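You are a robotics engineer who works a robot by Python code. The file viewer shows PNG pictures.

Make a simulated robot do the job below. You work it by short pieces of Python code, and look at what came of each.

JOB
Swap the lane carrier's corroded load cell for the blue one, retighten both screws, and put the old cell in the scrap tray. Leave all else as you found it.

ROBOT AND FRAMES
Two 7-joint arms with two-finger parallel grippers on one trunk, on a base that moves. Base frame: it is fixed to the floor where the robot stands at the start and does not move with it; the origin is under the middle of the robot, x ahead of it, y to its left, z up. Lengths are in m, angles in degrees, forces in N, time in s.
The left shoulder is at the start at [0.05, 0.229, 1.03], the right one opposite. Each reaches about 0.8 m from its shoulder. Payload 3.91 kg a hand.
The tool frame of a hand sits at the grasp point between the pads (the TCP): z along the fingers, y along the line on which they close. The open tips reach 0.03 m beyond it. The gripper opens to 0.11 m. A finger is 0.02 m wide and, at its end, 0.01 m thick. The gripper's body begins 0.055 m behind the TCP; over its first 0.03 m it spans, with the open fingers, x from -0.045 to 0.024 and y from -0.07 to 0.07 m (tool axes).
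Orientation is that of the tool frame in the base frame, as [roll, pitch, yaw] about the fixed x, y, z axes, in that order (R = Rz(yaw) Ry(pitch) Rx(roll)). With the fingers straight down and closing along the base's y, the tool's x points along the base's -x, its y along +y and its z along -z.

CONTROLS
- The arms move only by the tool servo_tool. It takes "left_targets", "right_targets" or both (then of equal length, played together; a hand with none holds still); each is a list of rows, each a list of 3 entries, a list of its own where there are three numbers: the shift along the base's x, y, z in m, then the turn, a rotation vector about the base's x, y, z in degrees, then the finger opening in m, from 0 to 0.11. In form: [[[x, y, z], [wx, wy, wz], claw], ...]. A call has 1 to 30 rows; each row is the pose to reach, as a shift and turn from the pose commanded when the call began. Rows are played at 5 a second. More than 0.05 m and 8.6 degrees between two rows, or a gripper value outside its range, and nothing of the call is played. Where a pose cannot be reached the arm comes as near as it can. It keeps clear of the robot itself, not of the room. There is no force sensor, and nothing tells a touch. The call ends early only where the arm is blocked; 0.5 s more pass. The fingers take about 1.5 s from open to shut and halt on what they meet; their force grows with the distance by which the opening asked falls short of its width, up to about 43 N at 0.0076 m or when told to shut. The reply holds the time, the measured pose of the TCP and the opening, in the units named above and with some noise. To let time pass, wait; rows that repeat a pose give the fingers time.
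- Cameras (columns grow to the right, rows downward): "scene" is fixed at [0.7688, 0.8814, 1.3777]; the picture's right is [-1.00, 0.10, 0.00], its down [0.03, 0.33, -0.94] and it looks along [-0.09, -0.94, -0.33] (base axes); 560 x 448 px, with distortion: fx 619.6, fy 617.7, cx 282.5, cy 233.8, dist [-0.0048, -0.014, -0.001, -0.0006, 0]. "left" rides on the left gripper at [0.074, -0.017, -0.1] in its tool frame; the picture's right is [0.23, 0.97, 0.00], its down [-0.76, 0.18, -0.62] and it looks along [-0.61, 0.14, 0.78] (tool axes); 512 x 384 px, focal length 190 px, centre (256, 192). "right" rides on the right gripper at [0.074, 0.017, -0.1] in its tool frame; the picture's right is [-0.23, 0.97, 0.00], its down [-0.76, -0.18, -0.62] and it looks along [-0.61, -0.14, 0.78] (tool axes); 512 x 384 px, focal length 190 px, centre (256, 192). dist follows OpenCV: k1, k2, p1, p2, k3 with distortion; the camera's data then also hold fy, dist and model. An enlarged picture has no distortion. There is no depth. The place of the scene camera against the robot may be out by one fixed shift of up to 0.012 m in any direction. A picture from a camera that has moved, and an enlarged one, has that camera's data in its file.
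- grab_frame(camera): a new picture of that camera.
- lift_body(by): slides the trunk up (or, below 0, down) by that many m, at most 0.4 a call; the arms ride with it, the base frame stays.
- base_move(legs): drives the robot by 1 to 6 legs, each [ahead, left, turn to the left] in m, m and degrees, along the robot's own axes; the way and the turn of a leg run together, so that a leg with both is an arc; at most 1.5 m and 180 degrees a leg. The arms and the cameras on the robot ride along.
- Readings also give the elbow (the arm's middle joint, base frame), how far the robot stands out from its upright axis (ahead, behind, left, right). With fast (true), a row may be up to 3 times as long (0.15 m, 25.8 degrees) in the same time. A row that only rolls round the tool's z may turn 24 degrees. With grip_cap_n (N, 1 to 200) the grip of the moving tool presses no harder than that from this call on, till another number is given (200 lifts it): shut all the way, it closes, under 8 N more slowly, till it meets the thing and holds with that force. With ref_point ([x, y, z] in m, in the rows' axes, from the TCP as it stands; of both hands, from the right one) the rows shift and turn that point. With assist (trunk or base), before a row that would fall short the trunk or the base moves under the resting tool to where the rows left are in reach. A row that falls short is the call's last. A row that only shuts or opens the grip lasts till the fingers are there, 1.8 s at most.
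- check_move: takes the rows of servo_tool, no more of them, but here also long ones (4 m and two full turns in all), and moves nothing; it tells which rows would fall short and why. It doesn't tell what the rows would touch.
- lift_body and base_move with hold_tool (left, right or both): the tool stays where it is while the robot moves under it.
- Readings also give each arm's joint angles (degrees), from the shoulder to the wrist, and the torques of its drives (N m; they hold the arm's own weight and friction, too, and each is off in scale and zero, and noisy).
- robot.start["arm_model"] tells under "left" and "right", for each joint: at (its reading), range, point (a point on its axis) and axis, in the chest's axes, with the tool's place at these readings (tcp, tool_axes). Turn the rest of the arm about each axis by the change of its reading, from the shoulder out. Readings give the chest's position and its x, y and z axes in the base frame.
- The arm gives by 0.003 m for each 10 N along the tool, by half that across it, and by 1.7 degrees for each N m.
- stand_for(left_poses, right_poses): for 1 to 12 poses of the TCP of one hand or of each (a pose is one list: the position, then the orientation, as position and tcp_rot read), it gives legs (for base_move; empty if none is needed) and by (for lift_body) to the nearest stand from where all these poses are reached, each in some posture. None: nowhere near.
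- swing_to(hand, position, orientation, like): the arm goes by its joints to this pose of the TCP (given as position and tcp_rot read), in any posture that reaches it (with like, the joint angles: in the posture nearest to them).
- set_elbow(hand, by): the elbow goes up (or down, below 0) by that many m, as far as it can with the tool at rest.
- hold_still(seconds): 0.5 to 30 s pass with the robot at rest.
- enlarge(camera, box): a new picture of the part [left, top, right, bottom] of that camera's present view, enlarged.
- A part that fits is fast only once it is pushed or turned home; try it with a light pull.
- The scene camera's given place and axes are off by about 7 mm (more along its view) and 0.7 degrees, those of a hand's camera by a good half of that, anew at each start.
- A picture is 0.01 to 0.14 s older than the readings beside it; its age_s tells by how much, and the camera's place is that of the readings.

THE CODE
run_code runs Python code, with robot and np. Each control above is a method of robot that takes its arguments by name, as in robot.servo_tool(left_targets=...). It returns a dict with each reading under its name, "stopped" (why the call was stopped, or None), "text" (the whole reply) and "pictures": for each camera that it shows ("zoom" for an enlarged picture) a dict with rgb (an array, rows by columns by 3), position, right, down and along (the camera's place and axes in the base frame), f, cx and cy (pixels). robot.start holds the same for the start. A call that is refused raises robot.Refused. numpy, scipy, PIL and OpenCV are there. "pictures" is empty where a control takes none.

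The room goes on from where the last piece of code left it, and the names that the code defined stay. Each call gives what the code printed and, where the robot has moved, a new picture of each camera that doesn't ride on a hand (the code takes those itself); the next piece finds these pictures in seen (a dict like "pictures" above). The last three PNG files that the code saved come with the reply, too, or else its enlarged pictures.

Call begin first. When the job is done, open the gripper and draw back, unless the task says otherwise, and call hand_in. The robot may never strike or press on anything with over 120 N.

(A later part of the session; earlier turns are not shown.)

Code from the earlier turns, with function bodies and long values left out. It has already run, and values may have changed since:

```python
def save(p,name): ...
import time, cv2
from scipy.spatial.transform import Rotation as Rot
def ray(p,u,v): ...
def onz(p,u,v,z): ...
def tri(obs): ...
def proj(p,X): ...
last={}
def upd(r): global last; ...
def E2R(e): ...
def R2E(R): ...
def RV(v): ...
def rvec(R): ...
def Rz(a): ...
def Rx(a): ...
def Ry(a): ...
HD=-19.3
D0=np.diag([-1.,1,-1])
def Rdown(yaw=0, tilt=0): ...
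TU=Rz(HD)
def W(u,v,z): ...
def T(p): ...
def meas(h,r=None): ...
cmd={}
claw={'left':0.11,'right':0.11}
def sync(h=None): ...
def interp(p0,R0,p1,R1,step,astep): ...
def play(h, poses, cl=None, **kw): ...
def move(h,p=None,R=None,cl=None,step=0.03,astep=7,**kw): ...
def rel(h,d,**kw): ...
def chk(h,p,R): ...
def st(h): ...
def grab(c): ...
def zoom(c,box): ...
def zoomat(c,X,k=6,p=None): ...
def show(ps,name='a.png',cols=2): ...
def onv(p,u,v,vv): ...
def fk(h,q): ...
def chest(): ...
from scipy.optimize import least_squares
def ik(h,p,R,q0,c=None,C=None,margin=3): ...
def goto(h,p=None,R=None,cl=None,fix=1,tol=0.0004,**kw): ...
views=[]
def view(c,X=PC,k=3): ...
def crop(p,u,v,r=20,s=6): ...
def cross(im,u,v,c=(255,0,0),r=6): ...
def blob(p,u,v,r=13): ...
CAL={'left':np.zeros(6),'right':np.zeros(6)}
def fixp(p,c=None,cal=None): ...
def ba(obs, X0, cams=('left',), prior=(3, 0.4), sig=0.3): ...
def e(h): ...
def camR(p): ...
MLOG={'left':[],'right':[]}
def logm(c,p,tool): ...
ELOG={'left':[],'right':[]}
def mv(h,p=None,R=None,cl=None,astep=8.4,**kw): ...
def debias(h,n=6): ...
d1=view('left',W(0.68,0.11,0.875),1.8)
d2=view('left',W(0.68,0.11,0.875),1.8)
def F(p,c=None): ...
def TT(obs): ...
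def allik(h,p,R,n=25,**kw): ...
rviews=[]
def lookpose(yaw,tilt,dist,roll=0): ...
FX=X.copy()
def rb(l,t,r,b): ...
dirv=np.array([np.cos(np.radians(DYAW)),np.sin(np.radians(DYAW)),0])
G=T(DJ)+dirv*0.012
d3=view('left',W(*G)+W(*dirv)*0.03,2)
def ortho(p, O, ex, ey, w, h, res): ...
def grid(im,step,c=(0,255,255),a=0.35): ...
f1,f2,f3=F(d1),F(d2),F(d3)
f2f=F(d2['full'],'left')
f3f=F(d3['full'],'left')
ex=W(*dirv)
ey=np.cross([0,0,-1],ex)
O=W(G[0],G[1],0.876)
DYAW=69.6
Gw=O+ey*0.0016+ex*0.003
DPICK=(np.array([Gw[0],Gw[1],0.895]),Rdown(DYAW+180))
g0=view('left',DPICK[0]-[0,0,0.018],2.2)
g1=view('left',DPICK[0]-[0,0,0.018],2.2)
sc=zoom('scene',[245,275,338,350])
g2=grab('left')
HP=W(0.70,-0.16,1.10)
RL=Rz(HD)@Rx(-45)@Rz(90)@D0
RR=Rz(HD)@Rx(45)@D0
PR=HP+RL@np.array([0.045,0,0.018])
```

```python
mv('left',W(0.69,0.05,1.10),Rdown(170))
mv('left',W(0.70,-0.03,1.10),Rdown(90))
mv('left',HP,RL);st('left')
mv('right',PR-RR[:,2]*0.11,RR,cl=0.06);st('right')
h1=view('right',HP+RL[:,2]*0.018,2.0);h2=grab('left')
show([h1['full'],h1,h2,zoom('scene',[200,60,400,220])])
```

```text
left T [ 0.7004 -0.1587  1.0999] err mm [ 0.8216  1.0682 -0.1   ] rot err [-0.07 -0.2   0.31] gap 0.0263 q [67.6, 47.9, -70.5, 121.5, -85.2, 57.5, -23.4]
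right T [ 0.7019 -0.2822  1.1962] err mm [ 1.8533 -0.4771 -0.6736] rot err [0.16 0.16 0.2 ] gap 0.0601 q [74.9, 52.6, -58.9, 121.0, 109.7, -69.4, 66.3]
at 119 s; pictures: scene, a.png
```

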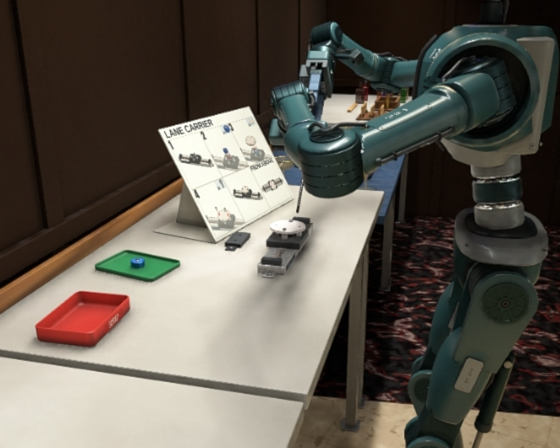

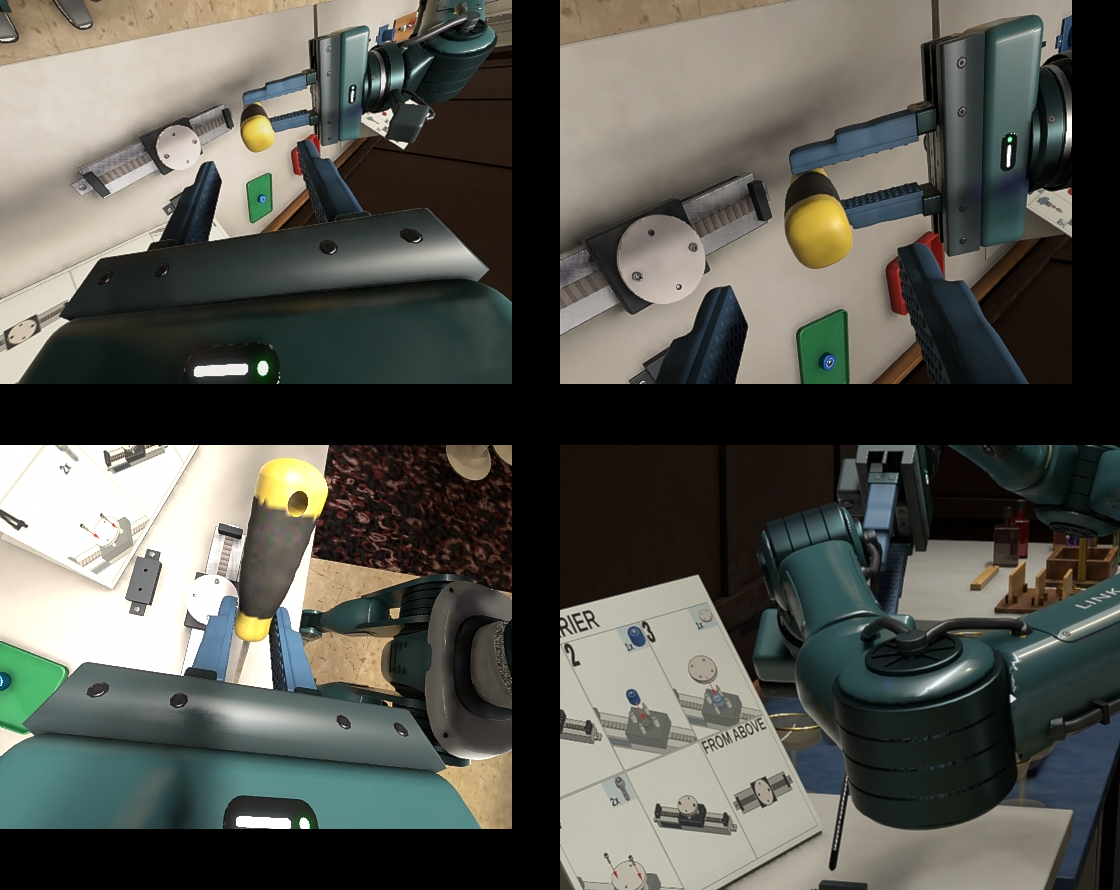

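```python
MOUNT={}
def mount(c):
    o=np.array([m[0] for m in MLOG[c]]).mean(0);R=Rot.from_matrix(np.array([m[1] for m in MLOG[c]])).mean().as_matrix()
    MOUNT[c]=(o,R);print(c,len(MLOG[c]),o*1000)
mount('left');mount('right')
# symmetric mounts: pool the two estimates
ol,orr=MOUNT['left'][0],MOUNT['right'][0]*[1,-1,1];om=(ol*26+orr*11)/37
MOUNT['left']=(om,MOUNT['left'][1]);MOUNT['right']=(om*[1,-1,1],MOUNT['right'][1])
def intool(p,c):
    # the picture with its calibrated camera pose in the tool frame
    q=dict(p);o,R=MOUNT[c];q['position']=o;q['right'],q['down'],q['along']=R.T
    return fixp(q,c)
def atpose(p,c,pose):
    q=intool(p,c);t,R=pose
    for k in('right','down','along'): q[k]=R@q[k]
    q['position']=t+R@q['position'];return q
EX,EY,EZ=np.eye(3)
Rside=RR@Ry(-35)
mv('right',PR-RR[:,2]*0.10+RR[:,0]*0.08,RR)
mv('right',PR-RR[:,2]*0.03+RR[:,0]*0.10,Rside);st('right')
h3=view('right',HP+RL[:,2]*0.018,1.5)
O=HP+RL[:,2]*0.018
im1=grid(ortho(F(h3),O,RL[:,0],RL[:,2],1000,240,0.00025),40)
im2=grid(ortho(intool(h2,'left'),np.array([0,0,0.018]),EX,EY,1000,240,0.00025),40)
show([im1,im2],'a.png',1);show([h3],'b.png')
```

```text
left 26 [ 73.5171 -16.6397 -99.677 ]
right 11 [  73.3097   17.0395 -100.3917]
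right T [ 0.6175 -0.2654  1.1806] err mm [  3.4367 -43.218   40.2949] rot err [ 6.57 18.85 19.54] gap 0.0601 q [76.8, 58.2, -62.3, 143.7, 94.9, -60.1, 89.1]
at 121 s; pictures: scene, a.png, b.png
```

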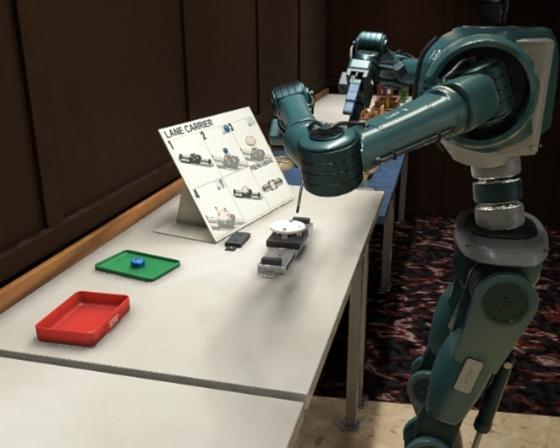

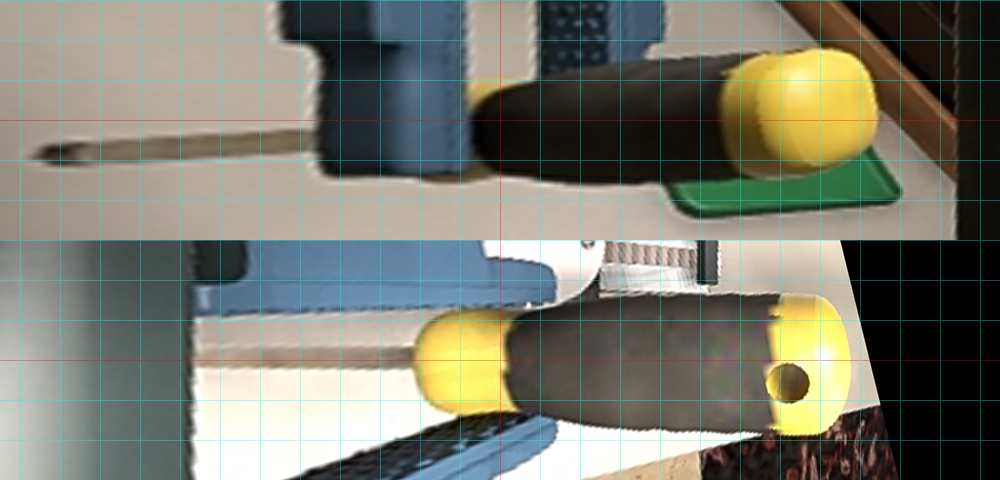

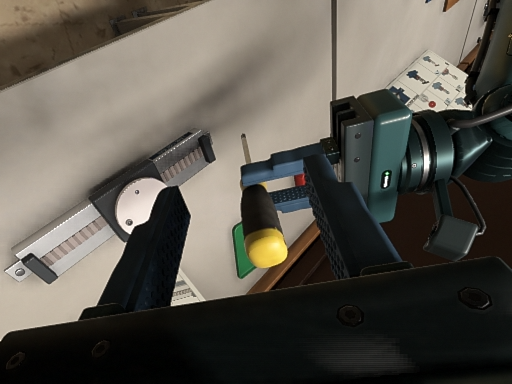

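```python
print(last['text']);print([k for k in last])
```

```text
time: 120.7
left_position: [0.6089, -0.3809, 1.0996]
left_tcp_rot: [-179.7, -44.9, -109.4]
left_finger_gap: 0.0263
left_joint angles: [68.8, 48.1, -71.4, 121.5, -84.6, 57.2, -23.2]
left_joint torques: [11.11, 0.79, 6.82, 0.86, 0.25, -0.84, -0.11]
left_elbow: [0.6328, 0.0427, 1.1884]
right_position: [0.4951, -0.4546, 1.1806]
right_tcp_rot: [134.9, 4.8, 155.5]
right_finger_gap: 0.0601
right_joint angles: [76.8, 58.2, -62.3, 143.7, 94.9, -60.1, 89.1]
right_joint torques: [6.02, 1.78, 6.14, -0.06, 0.11, 0.72, -0.08]
right_elbow: [0.292, -0.8279, 1.2304]
right hand out of reach, approached as far as the arm can: row 2 (row 2: joint 4 at its end (1 is at the shoulder); short by 0.014 m and 7.0 degrees)
right joints allow a turn about the tool's z of: [80.0, -260.0]
trunk travel left (down, up): [-0.483, 0.02]
robot x, y, heading: [0.2398, -0.2956, -18.9]
stands out: [0.434, 0.295, 0.513, 0.549]
chest position: [0.2385, -0.2958, 1.2632]
chest axes: [[0.9447, -0.3278, -0.0002], [0.3278, 0.9447, 0.0], [0.0002, 0.0, 1.0]]
['stopped', 'text', 'time', 'left_position', 'left_tcp_rot', 'left_finger_gap', 'left_joint angles', 'left_joint torques', 'left_elbow', 'right_position', 'right_tcp_rot', 'right_finger_gap', 'right_joint angles', 'right_joint torques', 'right_elbow', 'right hand out of reach, approached as far as the arm can', "right joints allow a turn about the tool's z of", 'trunk travel left (down, up)', 'robot x, y, heading', 'stands out', 'chest position', 'chest axes', 'pictures']
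at 121 s; pictures: none, as the robot has not moved
```

```python
def shortk(r): return [k+': '+str(r[k]) for k in r if ('out of reach' in k or 'short' in k or 'blocked' in k)]
def play(h,poses,cl=None,**kw):
    i=0
    while i<len(poses):
        p0,R0=cmd[h];rows=[];chunk=[]
        for q in poses[i:i+30]:
            rv=rvec(q[1]@R0.T)
            if rows and np.linalg.norm(rv)>170: break
            c=q[2] if len(q)>2 else (claw[h] if cl is None else cl)
            rows.append([(q[0]-p0).tolist(),rv.tolist(),float(c)]);chunk.append(q)
        r=upd(robot.servo_tool(**{h+'_targets':rows},**kw))
        claw[h]=rows[-1][2]
        if r['stopped'] or shortk(r):
            print('NOT DONE',r['stopped'],shortk(r));sync(h);ELOG[h].clear();raise RuntimeError('move not completed')
        cmd[h]=(np.array(chunk[-1][0]),np.array(chunk[-1][1]));i+=len(chunk)
    return True
def nrm(v): v=np.array(v,float);return v/np.linalg.norm(v)
def frame_zy(z,y):
    z=nrm(z);x=nrm(np.cross(y,z));return np.array([x,np.cross(z,x),z]).T
sync('right');ELOG['right'].clear()
RRL=frame_zy([-1,-0.004,0.053],[0,np.sin(np.radians(4)),-np.cos(np.radians(4))])
debias('left',8)
mv('left',HP,RL)
RR2=RL@RRL;PR2=HP+RL@np.array([0.045,0.0005,0.018])
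mv('right',PR2-RR2[:,2]*0.115+RR2[:,0]*0.04,RR2)
for d in (0.115,0.11,0.105,0.10,0.095,0.09): mv('right',PR2-RR2[:,2]*d,RR2)
debias('right',7)
mv('right',PR2-RR2[:,2]*0.06,RR2,step=0.01);st('right')
h1=view('right',PR2,2.0);h2=grab('left')
print(chk('right',PR2,RR2))
show([h1,h2])
```

```text
debias left 8 [ 0.2   0.04 -0.66 -0.12  0.07  0.05] [0.82 0.68 0.87 0.18 0.17 0.11]
debias right 7 [-1.1   1.08  0.51 -0.19 -0.16 -0.17] [0.87 0.95 0.71 0.03 0.03 0.09]
right T [ 0.701  -0.2442  1.1626] err mm [ 1.804  -0.1657 -1.1039] rot err [ 0.28 -0.15  0.4 ] gap 0.0601 q [75.4, 46.1, -64.9, 121.3, 101.1, -67.0, 68.0]
every row is in reach
at 127 s; pictures: scene, a.png
```

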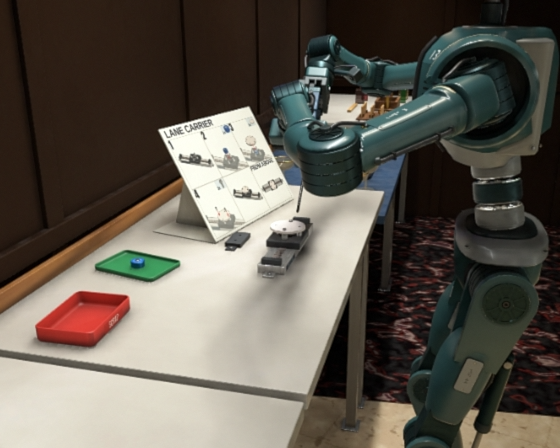

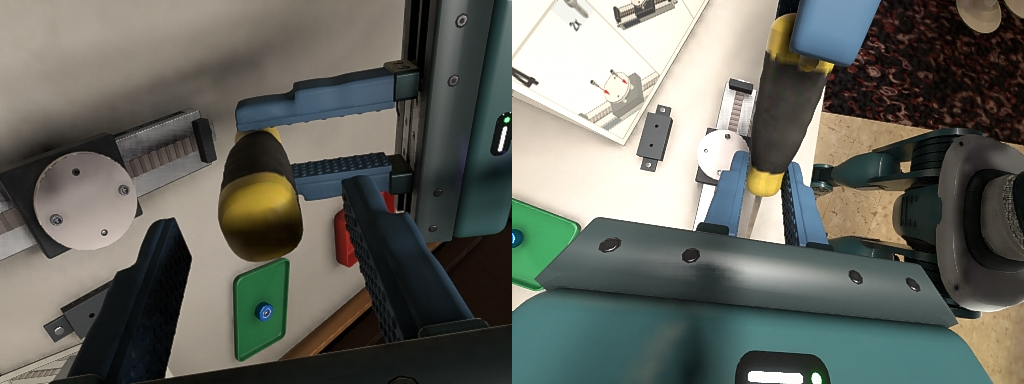

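```python
mv('right',PR2-RR2[:,2]*0.02,step=0.01);mv('right',PR2,step=0.005);st('right')
mv('right',cl=0.042)
h1=view('right',PR2+RR2[:,2]*0.04,2.0);h2=grab('left')
im1=grid(ortho(intool(h1,'right'),np.array([0,0,0.05]),EZ,EY,1000,280,0.00025),40)
# near finger's outer face is ~0.031 from the axis
im2=grid(ortho(intool(h2,'left'),np.array([0.03,0,0.018-0.031]),EX,EY,1000,280,0.00025),40)
show([im1,im2],'a.png',1);show([h1,h2],'b.png')
```

```text
right T [ 0.6998 -0.2063  1.1171] err mm [-0.2828 -1.7528 -1.9919] rot err [ 0.28 -0.15  0.4 ] gap 0.0601 q [71.4, 39.8, -70.1, 119.9, 91.3, -62.5, 71.1]
at 130 s; pictures: scene, a.png, b.png
```

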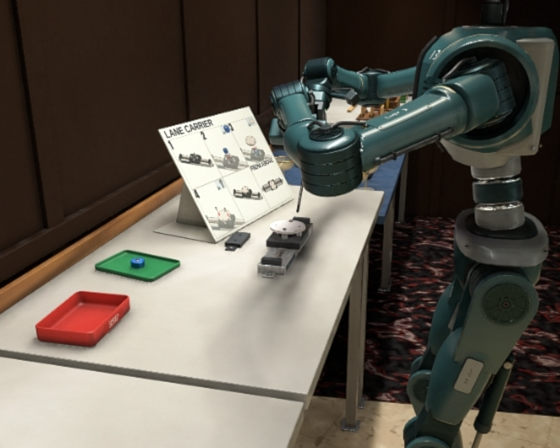

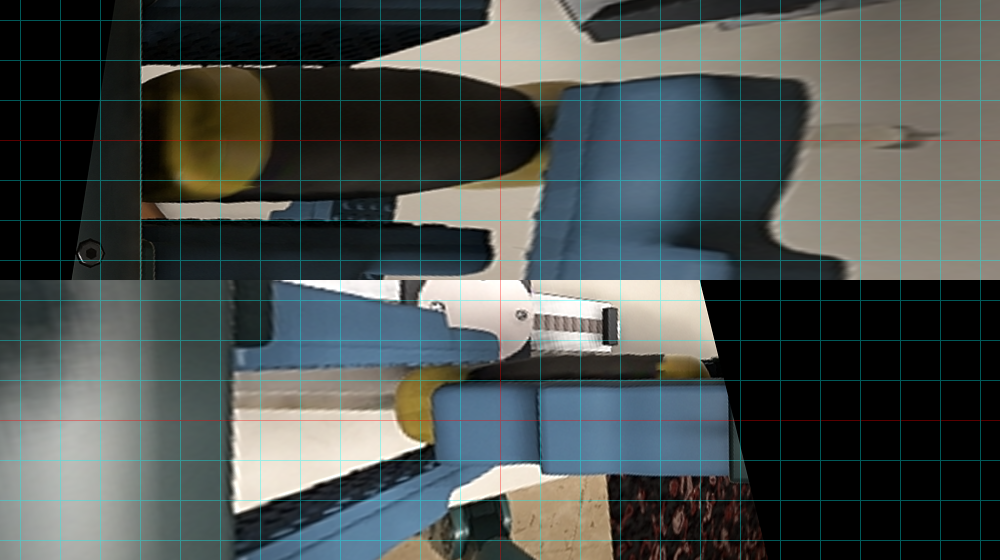

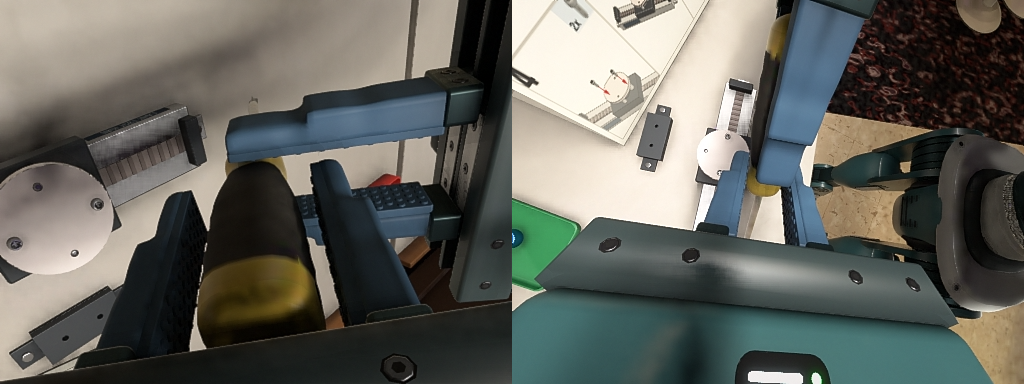

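```python
PR3=PR2-RR2[:,1]*0.0014+RR2[:,0]*0.0013
mv('right',PR3)
mv('right',cl=0.0,grip_cap_n=200);upd(robot.hold_still(seconds=0.5));st('right')
HAND=dict(L=(HP.copy(),RL.copy()),R=(PR3.copy(),RR2.copy()))
k1=view('right',PR2+RR2[:,2]*0.04,2.0)
mv('left',cl=0.06);upd(robot.hold_still(seconds=0.5));st('right')
mv('left',HP-RL[:,2]*0.05,step=0.01)
k2=view('right',PR2+RR2[:,2]*0.04,2.0);k3=grab('left')
show([k1,k2,k3])
```

```text
right T [ 0.6988 -0.2059  1.1168] err mm [ 0.4135 -0.4087 -1.2939] rot err [ 0.38 -0.17  0.4 ] gap 0.0288 q [71.3, 40.0, -70.0, 120.1, 91.3, -62.3, 71.1]
right T [ 0.6984 -0.2068  1.1162] err mm [-0.2865 -1.1087 -1.8939] rot err [ 0.16 -0.21  0.39] gap 0.0288 q [71.3, 40.1, -70.1, 120.1, 91.3, -62.4, 71.0]
at 134 s; pictures: scene, a.png
```

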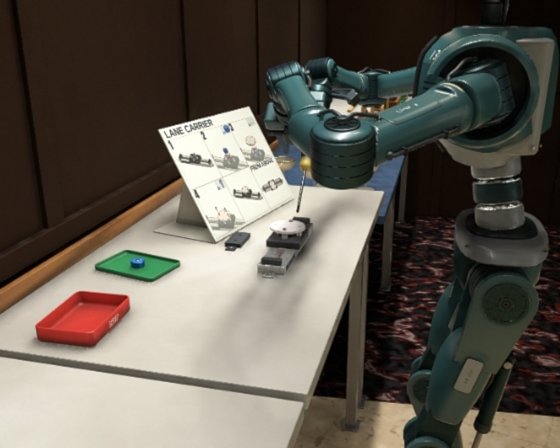

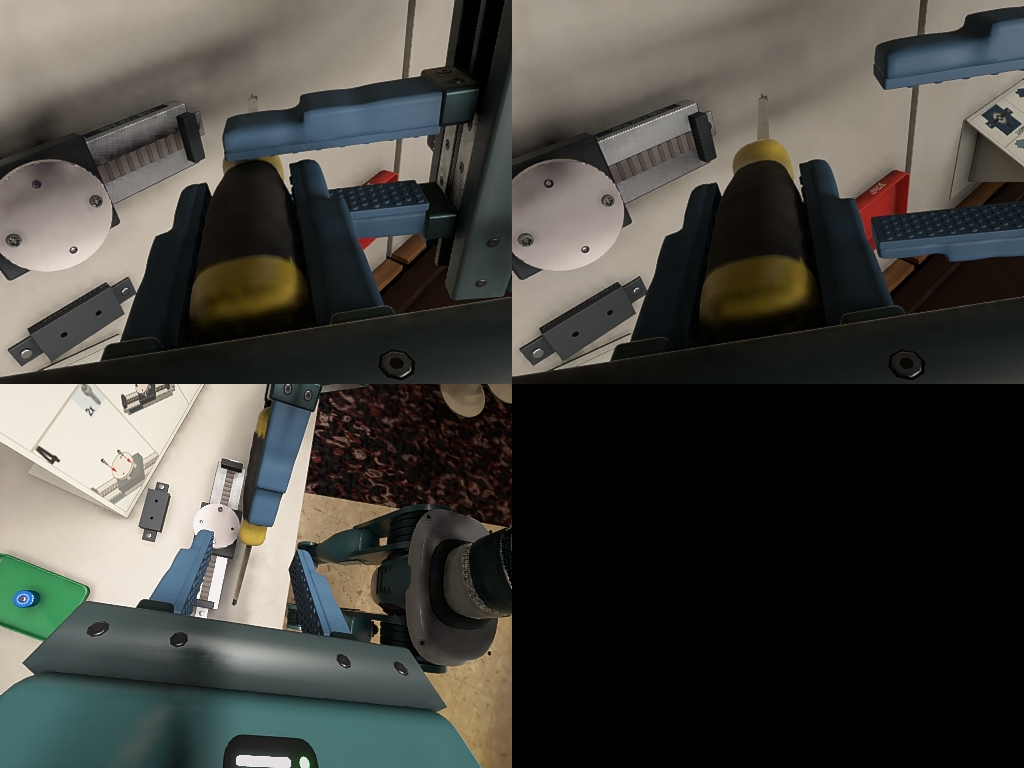

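```python
def obspose(X,az,el,dist,a):
    # left camera on top; camera lies at heading az (table frame) from X, elevation el
    los=-W(np.cos(np.radians(az))*np.cos(np.radians(el)),np.sin(np.radians(az))*np.cos(np.radians(el)),np.sin(np.radians(el)))
    e2=el-a
    z=-W(np.cos(np.radians(az))*np.cos(np.radians(e2)),np.sin(np.radians(az))*np.cos(np.radians(e2)),np.sin(np.radians(e2)))
    y=np.cross(z,[0,0,1.]);R=frame_zy(z,y)
    C=X-los*dist
    return C-R@MOUNT['left'][0],R
mv('left',HP-RL[:,2]*0.16,cl=0.06)
mv('right',W(0.752,-0.24,1.14),Rdown(0));st('right')
Xc=W(0.752,-0.228,0.975)
for az in (90,110,130):
    p,R=obspose(Xc,az,25,0.2,12);print(T(p),ik('left',p,R,np.array(last['left_joint angles'])),chk('left',p,R))
```

```text
right T [ 0.7519 -0.2407  1.14  ] err mm [-0.3149 -0.6409  0.    ] rot err [0.16 0.16 0.5 ] gap 0.0288 q [92.5, 21.9, -81.5, 98.6, 93.9, -98.9, 76.8]
[ 0.7352 -0.1275  0.9655] (array([ 27.9611,  42.8879, -51.4069,  93.6618, -51.9871,  51.1254,
       -89.5971]), np.float64(0.00018168751511235222), array([0.5416, 0.0525, 1.062 ])) every row is in reach
[ 0.7019 -0.1393  0.9655] (array([ 15.1864,  49.1825, -51.4189, 112.7625, -65.4601,  20.1548,
       -76.3463]), np.float64(0.00027240893982908004), array([0.4984, 0.0938, 1.0625])) every row is in reach
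[ 0.6746 -0.1618  0.9655] (array([ 34.4631,  51.7286, -88.9101, 124.3047, -51.5857, -28.2238,
       -85.0446]), np.float64(0.00038890886682351887), array([0.5475, 0.0837, 1.0952])) every row is in reach
at 137 s; pictures: scene
```

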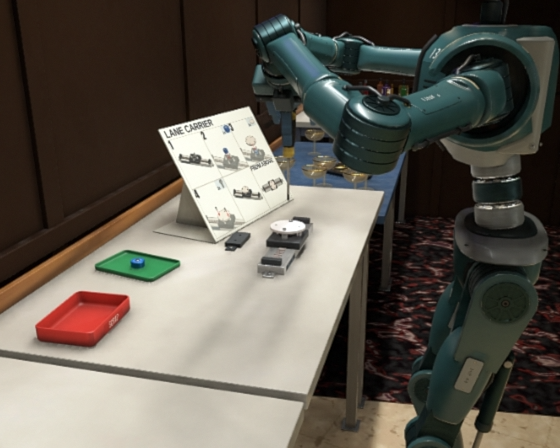

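```python
p,R=obspose(Xc,100,25,0.2,12)
mv('left',p+W(0,0.05,0.08),R);mv('left',p,R);st('left')
tv=[]
for yaw in (-70,20,110,200):
    mv('right',W(0.752,-0.228,1.135),Rdown(yaw));st('right')
    pl=grab('left');z=zoomat('left',Xc+[0,0,0.008],6,pl);z['cam']='left';z['full']=pl
    z['rt']=meas('right');z['rc']=(cmd['right'][0].copy(),cmd['right'][1].copy());z['lc']=(cmd['left'][0].copy(),cmd['left'][1].copy());tv.append(z)
show(tv,'a.png');
rt=view('right',cmd['right'][0]+cmd['right'][1][:,2]*0.16,6)
show([pl,rt],'b.png')
```

```text
left T [ 0.7169 -0.1338  0.9651] err mm [-1.6769 -1.3105 -0.3806] rot err [ 0.19 -0.08 -0.11] gap 0.0602 q [28.0, 50.0, -60.7, 104.0, -46.2, 31.1, -91.9]
right T [ 0.7516 -0.2294  1.1321] err mm [-0.881  -1.1666 -2.9   ] rot err [ 0.2 -0.1  0.1] gap 0.0288 q [93.8, 20.2, -83.8, 97.6, 94.6, -96.7, 148.0]
right T [ 0.7525 -0.228   1.1331] err mm [ 0.519  -0.1666 -1.9   ] rot err [0.2 0.3 0.3] gap 0.0288 q [92.3, 19.6, -81.3, 97.0, 93.6, -99.0, 57.6]
right T [ 0.7525 -0.2282  1.1333] err mm [ 0.419  -0.3666 -1.7   ] rot err [-0.   0.2  0.4] gap 0.0288 q [90.2, 19.3, -79.5, 97.0, 91.8, -100.6, -32.3]
right T [ 0.7519 -0.23    1.133 ] err mm [-0.781  -1.8666 -2.    ] rot err [-0.1 -0.3  0.1] gap 0.0288 q [88.5, 19.2, -77.4, 97.6, 89.9, -102.2, -121.9]
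at 150 s; pictures: scene, a.png, b.png
```

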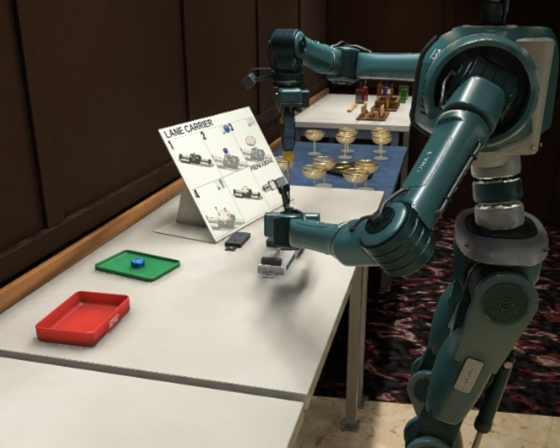

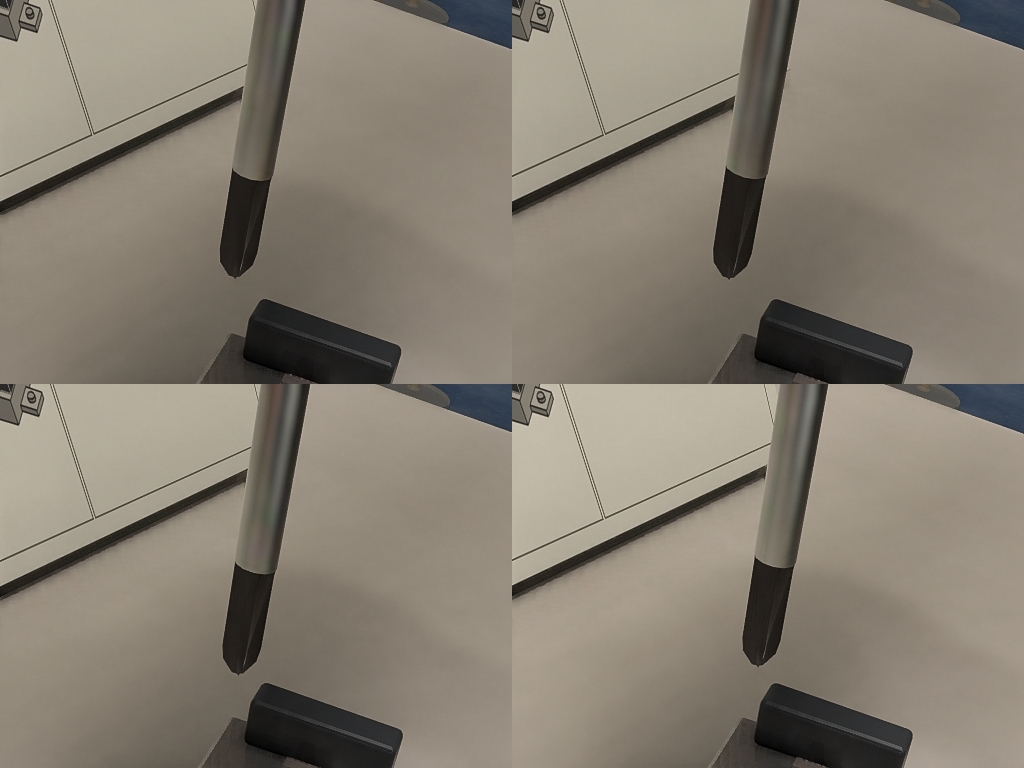

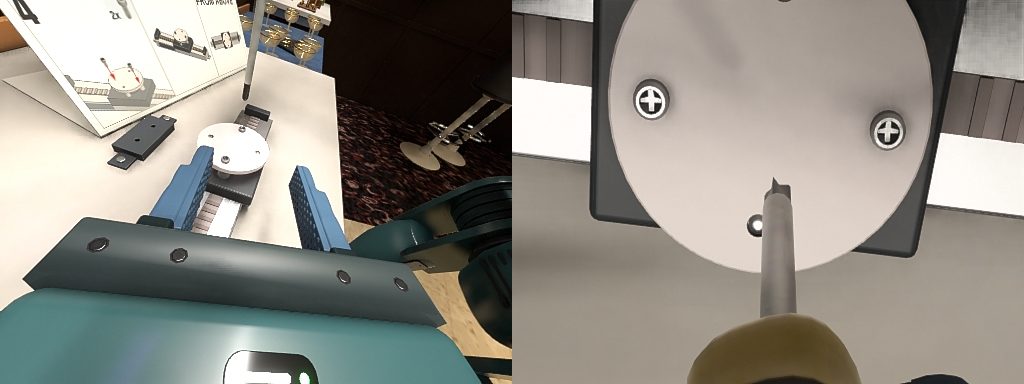

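```python
def enh(im,g=0.5,lo=None,hi=None):
    im=im.astype(float);lo=np.percentile(im,0.5) if lo is None else lo;hi=np.percentile(im,99.5) if hi is None else hi
    return (np.clip((im-lo)/(hi-lo),0,1)**g*255).astype('uint8')
tv2=[]
for yaw in (185,170,155,140,125,110):
    mv('right',W(0.752,-0.228,1.135),Rdown(yaw))
    pl=grab('left');z=zoomat('left',Xc+[0,0,0.008],6,pl);z['cam']='left';z['full']=pl;z['yaw']=yaw
    z['rt']=meas('right');z['rc']=(cmd['right'][0].copy(),cmd['right'][1].copy());z['lc']=(cmd['left'][0].copy(),cmd['left'][1].copy());tv2.append(z)
ims=[]
for z in tv+tv2:
    ims.append(enh(crop(z,243,232,r=64,s=3),0.6,hi=130)[:,90:294])
show(ims,'a.png',5)
```

```text
at 154 s; pictures: scene, a.png
```

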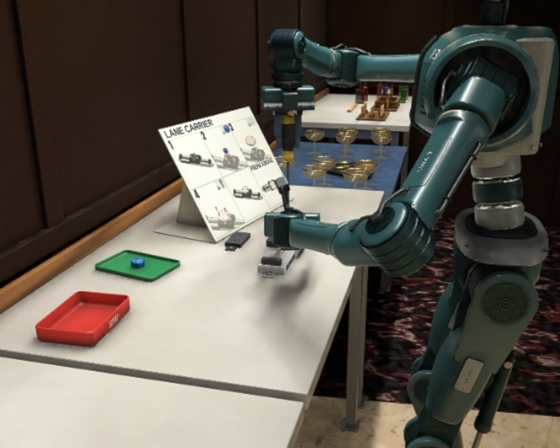

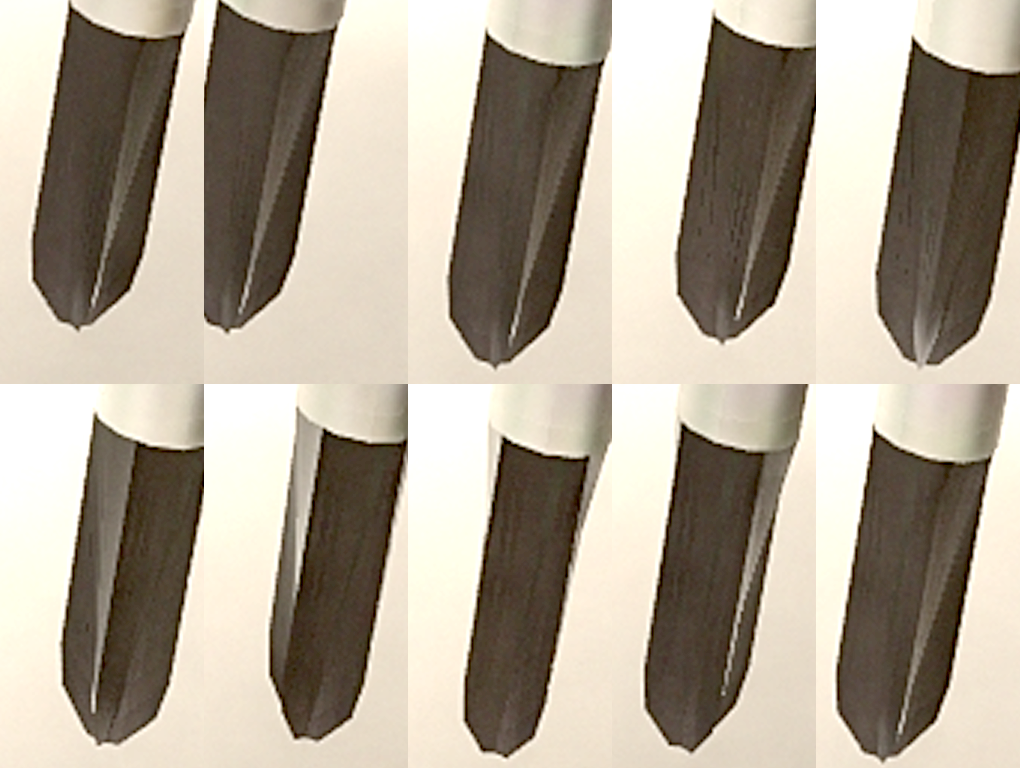

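```python
from scipy import ndimage as ndi
def darkblob(z,u,v,th=75):
    g=cv2.cvtColor(np.asarray(z['rgb']).astype('uint8'),cv2.COLOR_RGB2GRAY)
    m=g<th;m=ndi.binary_closing(m,iterations=2);lab,n=ndi.label(m)
    k=lab[int(v),int(u)]
    if k==0:
        ys,xs=np.nonzero(lab);i=np.argmin((ys-v)**2+(xs-u)**2);k=lab[ys[i],xs[i]]
    return lab==k
tips=[]
for z in tv+tv2:
    m=darkblob(z,243,235);ys,xs=np.nonzero(m);vb=ys.max()
    rows=np.arange(vb-45,vb-22);cx=np.array([(np.nonzero(m[r])[0].min()+np.nonzero(m[r])[0].max())/2 for r in rows])
    vt=vb-1.5;ut=cx.mean()-0.13*(vt-rows.mean())
    tips.append((ut,vt))
print(np.array(tips).round(1))
def fit_tip(key,camfix):
    def f(x):
        res=[]
        for z,(u,v) in zip(tv+tv2,tips):
            q=atpose(z,'left',z['lc']) if camfix else F(z)
            X=z[key][0]+z[key][1]@np.array([x[0],x[1],x[2]])/1000+W(x[3],x[4],0)/1000
            res+=list((proj(q,X)-[u,v])/6.3)
        return np.r_[res,x[3]*0.1,x[4]*0.1]
    s=least_squares(f,[0,0,160,0,0]);print(key,camfix,s.x.round(2),s.fun[:-2].reshape(-1,2).T.round(2));return s.x
xc=fit_tip('rc',True);fit_tip('rt',True);fit_tip('rt',False)
q=intool(rt,'right')
for zz in (0.158,0.162): print(onz(q,264,181,zz)*1000)
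print([ (z['rc'][1].T@rvec(z['rt'][1]@z['rc'][1].T)).round(2) for z in tv+tv2])
print([ (T(z['rt'][0]-z['rc'][0])*1000).round(1) for z in tv+tv2])
show([enh(crop(rt,264,195,r=40,s=8))],'a.png')
```

```text
[[235.1 276.5]
 [217.  276.5]
 [238.3 288.5]
 [246.  280.5]
 [245.3 287.5]
 [244.6 286.5]
 [243.8 284.5]
 [239.3 290.5]
 [233.8 289.5]
 [231.4 292.5]]
rc True [ -2.22  -0.14 164.5    1.25   0.23] [[-0.38  0.3  -0.84  0.1   0.14  0.04 -0.16  0.1   0.44  0.26]
 [-0.34  0.31 -0.02  0.58 -0.26  0.13  0.61 -0.26 -0.1  -0.65]]
rt True [ -2.98  -0.44 164.15   1.8   -2.57] [[ 0.17 -0.1  -0.94  0.52  0.5  -0.93  0.01  0.14  0.24  0.41]
 [ 0.25  0.45  0.08  0.   -0.75  0.47 -1.22  0.25  0.09  0.4 ]]
rt False [ -3.01  -0.44 165.12   0.78  -2.91] [[ 0.25 -0.16 -0.88  0.5   0.49 -0.95 -0.01  0.1   0.2   0.46]
 [ 0.28  0.39  0.19 -0.06 -0.76  0.43 -1.2   0.24  0.07  0.44]]
[ -1.0212   0.2178 158.    ]
[ -2.1513   0.0044 162.    ]
[array([-0.1,  0.2, -0.1]), array([-0.2,  0.3, -0.3]), array([-0.2,  0. , -0.4]), array([-0.1,  0.3, -0.1]), array([-0.1,  0.2, -0.4]), array([-0.2,  0.2, -0.2]), array([-0.2,  0.2, -0.1]), array([-0.2,  0.2, -0.3]), array([-0.1,  0.1, -0.4]), array([-0.1,  0.1, -0.1])]
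[array([-0.4, -1.4, -2.9]), array([ 0.5,  0. , -1.9]), array([ 0.5, -0.2, -1.7]), array([-0.1, -2. , -2. ]), array([ 0. , -0.9, -1.6]), array([ 1.3, -0.9, -3. ]), array([ 0.8, -1.8, -0.9]), array([ 0.1,  0.4, -2.1]), array([ 0.3,  0. , -1.8]), array([-0.3,  0. , -2.5])]
at 154 s; pictures: a.png
```

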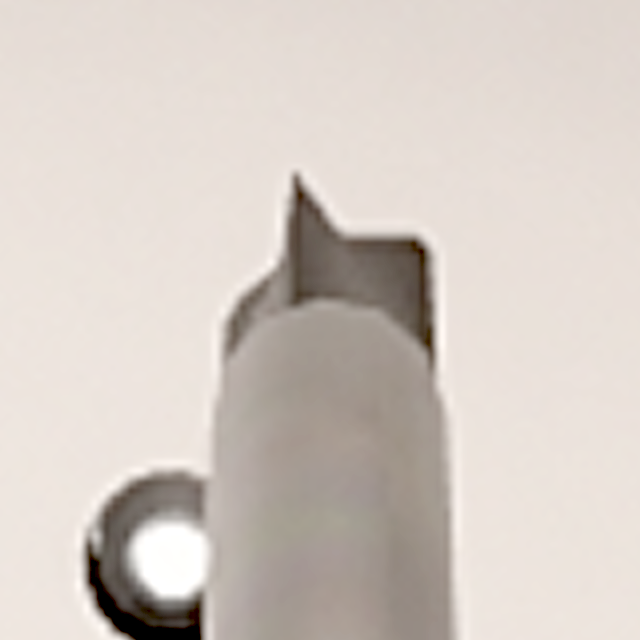

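```python
TIP=np.array([-0.0022,-0.00015,0.1625])
cmd['right']=(cmd['right'][0]+W(0.3,-0.6,-2.0)/1000,cmd['right'][1]);ELOG['right'].clear()
SC={'A':FX[0].copy(),'B':FX[1].copy()}
TUx,TUy=TU[:,0],TU[:,1]
def top(p,X,n=320,res=0.00005): # up = +u (into the table), right = -v
    return ortho(p,np.array(X),-TUy,-TUx,n,n,res)
ims=[]
for s in 'AB':
    for z in (rviews[5],rt,views[0]): ims.append(grid(top(F(z),SC[s]-[0,0,0.001]),40,a=0.25))
show(ims,'a.png',3)
```

```text
at 154 s; pictures: a.png
```

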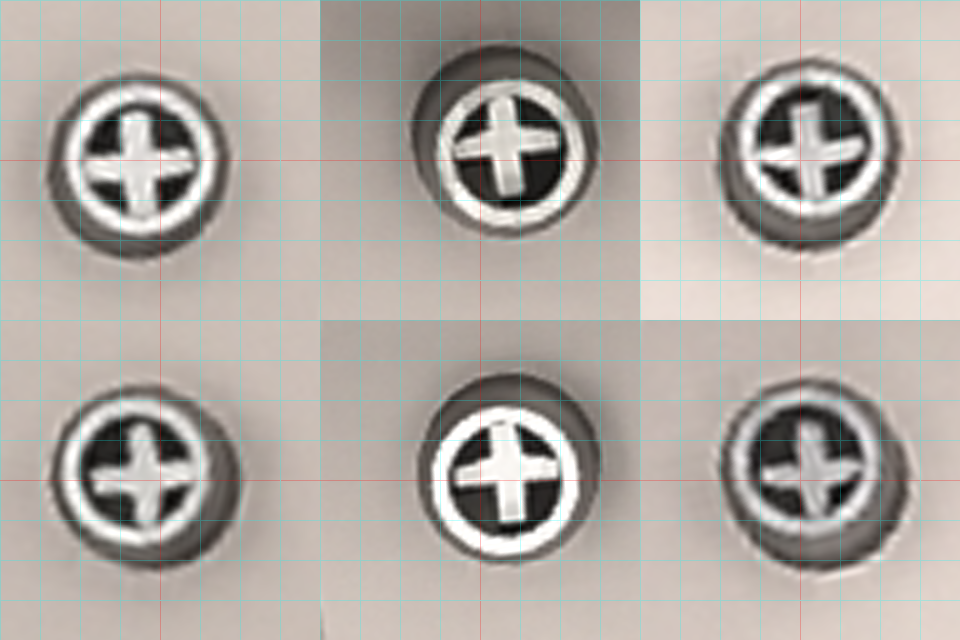

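```python
def dpose(X,yaw):
    R=Rdown(yaw);return np.array(X)-R@TIP,R
def dmove(X,yaw,step=0.01,astep=8.4,**kw):
    # tip on a straight line, roll about the tip; yaw is tracked unwrapped
    global dX,dY
    X=np.array(X,float)
    n=max(1,int(np.ceil(max(np.linalg.norm(X-dX)/step,abs(yaw-dY)/astep)-1e-9)))
    ps=[dpose(dX+(X-dX)*k/n,dY+(yaw-dY)*k/n) for k in range(1,n+1)]
    play('right',ps,**kw);dX=X;dY=yaw
dY=110.;dX=cmd['right'][0]+cmd['right'][1]@TIP;print(T(dX))
mv('left',cmd['left'][0]+W(0,0.012,-0.005),cl=0.09)
ZH=0.927
SC['A'][2]=ZH;SC['B'][2]=ZH
dmove(SC['A']+[0,0,0.02],-88.5)
dmove(SC['A']+[0,0,0.004],-88.5,step=0.004);st('right')
def both(X,name='a.png',r=50,s=4,sh=True):
    a=view('left',X,6);b=view('right',X,6)
    ims=[]
    for z in (a,b):
        u,v=proj(F(z),X);ims.append(crop(z,u,v,r=r,s=s))
    if sh: show(ims,name)
    return a,b,ims
a,b,ims=both(SC['A'],r=60);show([a,b],'b.png')
```

```text
[ 0.7517 -0.2265  0.9705]
right T [ 0.7518 -0.2561  1.0953] err mm [-0.6021  0.0201  1.8   ] rot err [-0.12 -0.38  0.5 ] gap 0.0288 q [83.1, 24.3, -78.1, 101.8, 85.2, -100.0, 164.6]
at 162 s; pictures: scene, a.png, b.png
```

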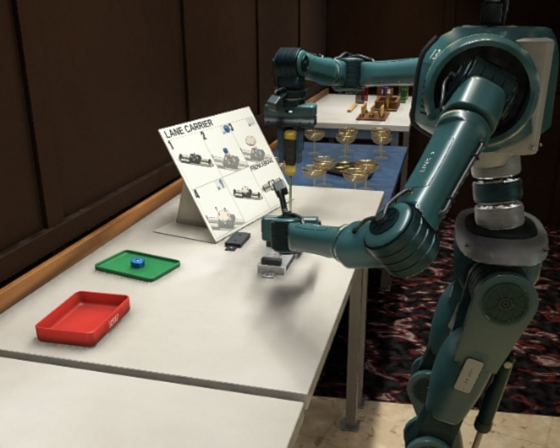

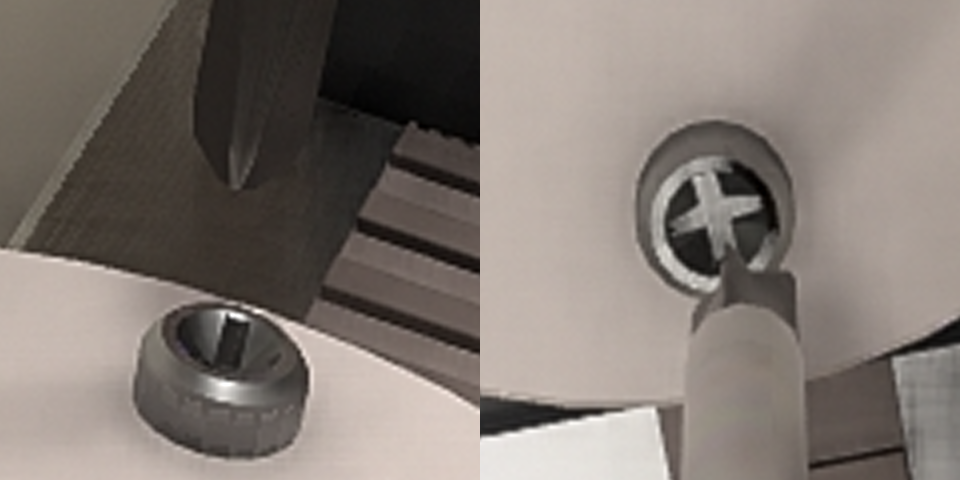

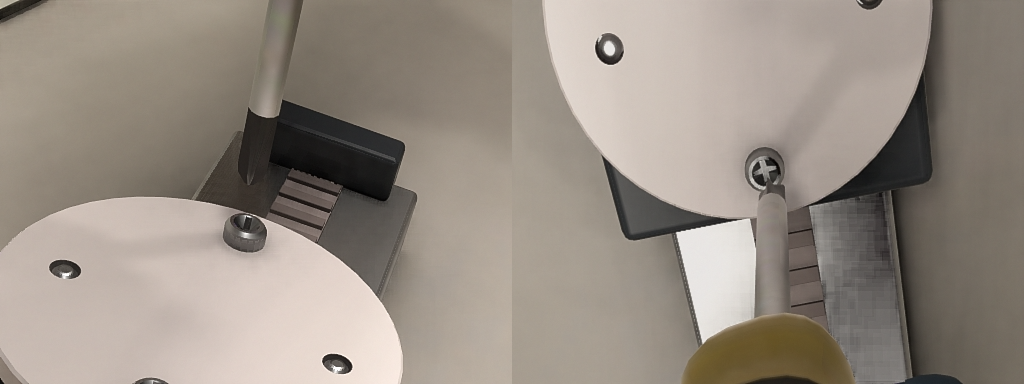

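```python
for z,pp in ((a,[(65,269),(337,364)]),(b,[(97,49)])):
    print([proj(F(z),x).round(1) for x in FX],[proj(z,x).round(1) for x in FX],pp)
    pt,Rt=z['tool'];o,R=MOUNT[z['cam']]
    print(Rt.T@(z['position']-pt)*1000,rvec((Rt@R).T@camR(z)),z['f'],z['cx'],z['cy'])
for z in tv:
    print([proj(F(z['full'],'left'),x).round(1) for x in FX])
show([crop(tv[-1]['full'],235,148,r=50,s=8)],'a.png')
print(CAL,[T(x) for x in FX])
```

```text
[array([248. , 203.2]), array([159.3, 367.8]), array([340.8, 340.6]), array([ 67.1, 243.4])] [array([255.4, 198.8]), array([169.5, 363.8]), array([349.6, 334.7]), array([ 76. , 241.2])] [(65, 269), (337, 364)]
[ 72.1736 -16.7091 -99.7851] [-0.1052 -0.0697 -0.0692] 1131.6 303.6 650.4
[array([253.5, 174.8]), array([ 194.4, -143.7]), array([98.6, 53.3]), array([357.8,  -3.7])] [array([255.5, 190.8]), array([ 197. , -121.1]), array([102.5,  71.5]), array([358.6,  15.6])] [(97, 49)]
[  74.3207   17.0371 -100.0835] [-0.014  -0.0276  0.1052] 1131.6 256.0 656.4
[array([242.9, 124.8]), array([226.9, 154.5]), array([258.4, 148.9]), array([211.7, 132.3])]
[array([242.8, 124.7]), array([226.8, 154.4]), array([258.3, 148.8]), array([211.5, 132.2])]
[array([242.9, 124.8]), array([226.9, 154.5]), array([258.4, 148.8]), array([211.7, 132.3])]
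[array([242.7, 124.7]), array([226.8, 154.4]), array([258.3, 148.8]), array([211.5, 132.2])]
{'left': array([ 0.7565, -0.6619,  0.7441,  0.1475,  0.422 , -0.5915]), 'right': array([-2.3295,  1.3454,  2.2819, -0.2566,  0.5015,  0.2694])} [array([ 0.7523, -0.2581,  0.9256]), array([ 0.7526, -0.1978,  0.9258]), array([ 0.7243, -0.2279,  0.9224]), array([ 0.7806, -0.2282,  0.9226])]
at 162 s; pictures: a.png
```

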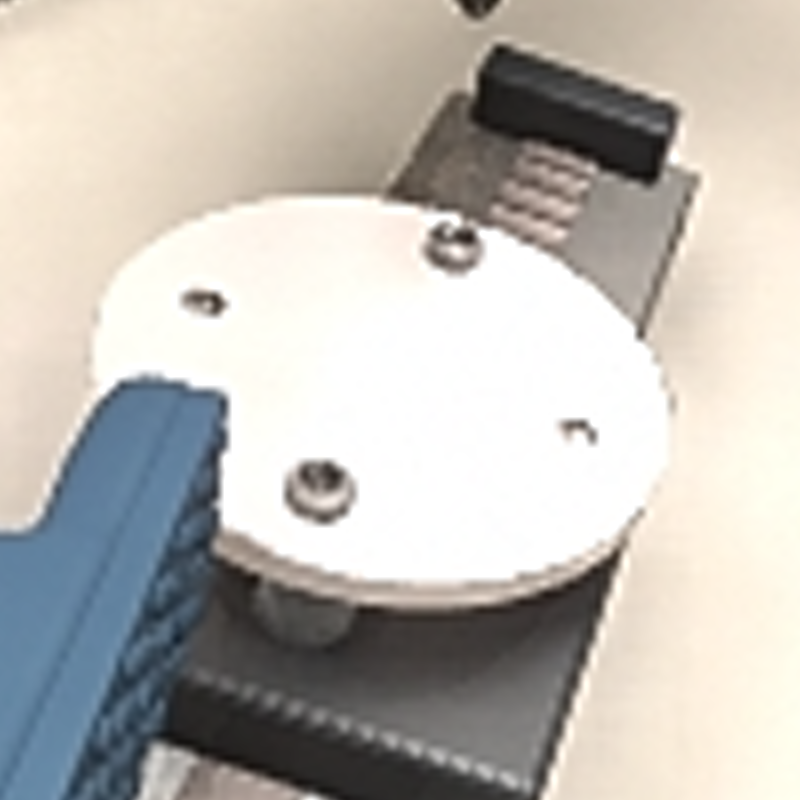

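```python
TIP=np.array([-0.0022,-0.00015,0.160]);dX=cmd['right'][0]+cmd['right'][1]@TIP
OFF={'A':W(-0.0005,0,0),'B':W(-0.0005,0,0)}
def both(X,name='a.png',r=50,s=4,sh=True):
    a=view('left',X-[0,0,0.0045],6);b=view('right',X,6)
    ims=[]
    for z,d in ((a,-0.0045),(b,0)):
        u,v=proj(F(z),X+[0,0,d]);ims.append(crop(z,u,v,r=r,s=s))
    if sh: show(ims,name)
    return a,b,ims
dmove(SC['A']+OFF['A']+[0,0,0.0],-88.5,step=0.002);st('right');print(last['right_joint torques'])
a,b,ims=both(SC['A'],r=50,s=5)
```

```text
right T [ 0.751  -0.2569  1.0868] err mm [-1.1302 -0.6452 -0.2   ] rot err [-0.12 -0.38  0.4 ] gap 0.0288 q [82.4, 24.5, -78.5, 102.1, 84.4, -99.4, 164.6]
[10.84, 0.45, 8.27, 0.96, -0.06, 0.18, -0.07]
at 163 s; pictures: scene, a.png
```

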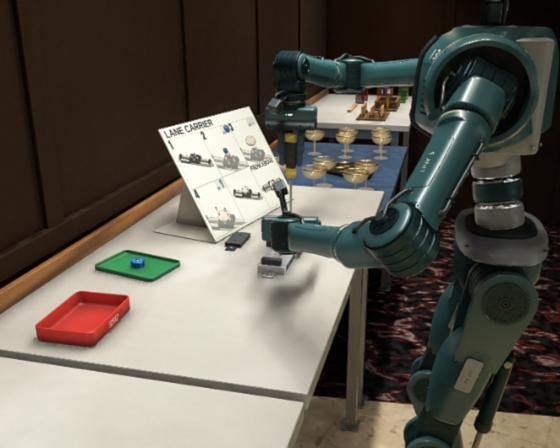

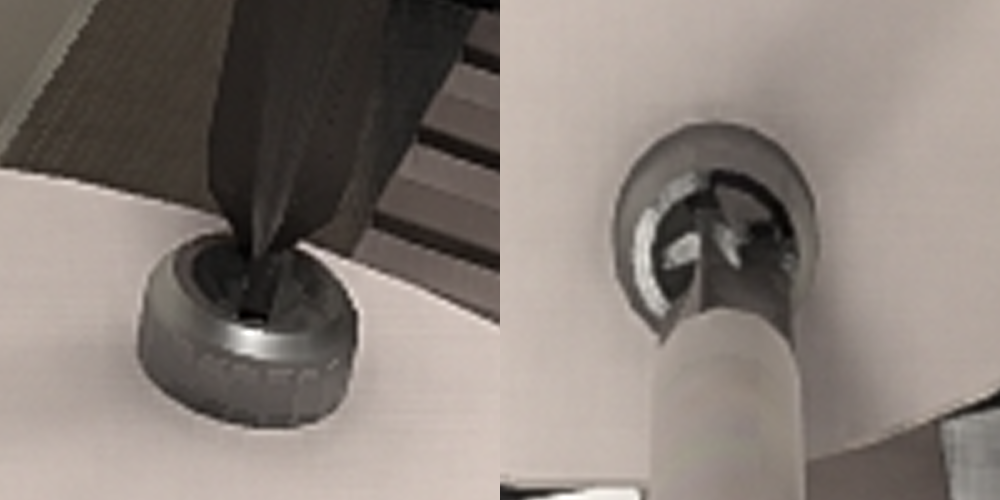

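```python
L=[]
for d in (1,2,3,4,5,6,7):
    dmove(SC['A']+OFF['A']-[0,0,d/1000],-88.5,step=0.002)
    print(d,e('right'),last['right_joint torques'],last['right_joint angles'])
    if d in (2,4,7):
        a,b,ims=both(SC['A'],r=56,s=3,sh=False);L.append(ims)
show([x[0] for x in L]+[x[1] for x in L],'a.png',3)
```

```text
1 [-0.82 -1.08  0.7   0.01 -0.5   0.4 ] [10.67, 0.75, 8.06, 1.01, -0.11, 0.21, -0.08] [82.4, 24.5, -78.5, 102.1, 84.4, -99.4, 164.6]
2 [-0.18  0.42  0.    0.11 -0.4   0.5 ] [10.95, 0.51, 8.24, 0.8, -0.06, 0.21, -0.08] [82.2, 24.5, -78.6, 102.1, 84.3, -99.3, 164.6]
3 [-0.12  0.86  0.7   0.01 -0.5   0.4 ] [10.75, 0.42, 8.53, 0.97, 0.04, 0.14, -0.11] [82.2, 24.4, -78.7, 102.0, 84.2, -99.3, 164.6]
4 [ 0.41  1.47  0.4   0.01 -0.4   0.4 ] [10.89, 0.19, 8.32, 0.84, -0.12, 0.19, -0.05] [82.0, 24.5, -78.7, 102.1, 84.1, -99.2, 164.6]
5 [ 0.28  1.53  0.9   0.01 -0.5   0.4 ] [10.6, -0.02, 7.96, 1.01, 0.07, 0.11, -0.05] [82.0, 24.5, -78.8, 102.1, 84.0, -99.1, 164.6]
6 [ 0.28  1.53  1.9   0.01 -0.5   0.4 ] [9.76, -0.29, 6.95, 0.74, -0.19, 0.23, -0.11] [82.0, 24.5, -78.8, 102.1, 84.0, -99.1, 164.6]
7 [ 0.28  1.53  2.9   0.01 -0.5   0.4 ] [9.02, -0.47, 6.12, 0.71, -0.21, 0.22, -0.08] [81.9, 24.5, -78.8, 102.1, 83.9, -99.1, 164.6]
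at 166 s; pictures: scene, a.png
```

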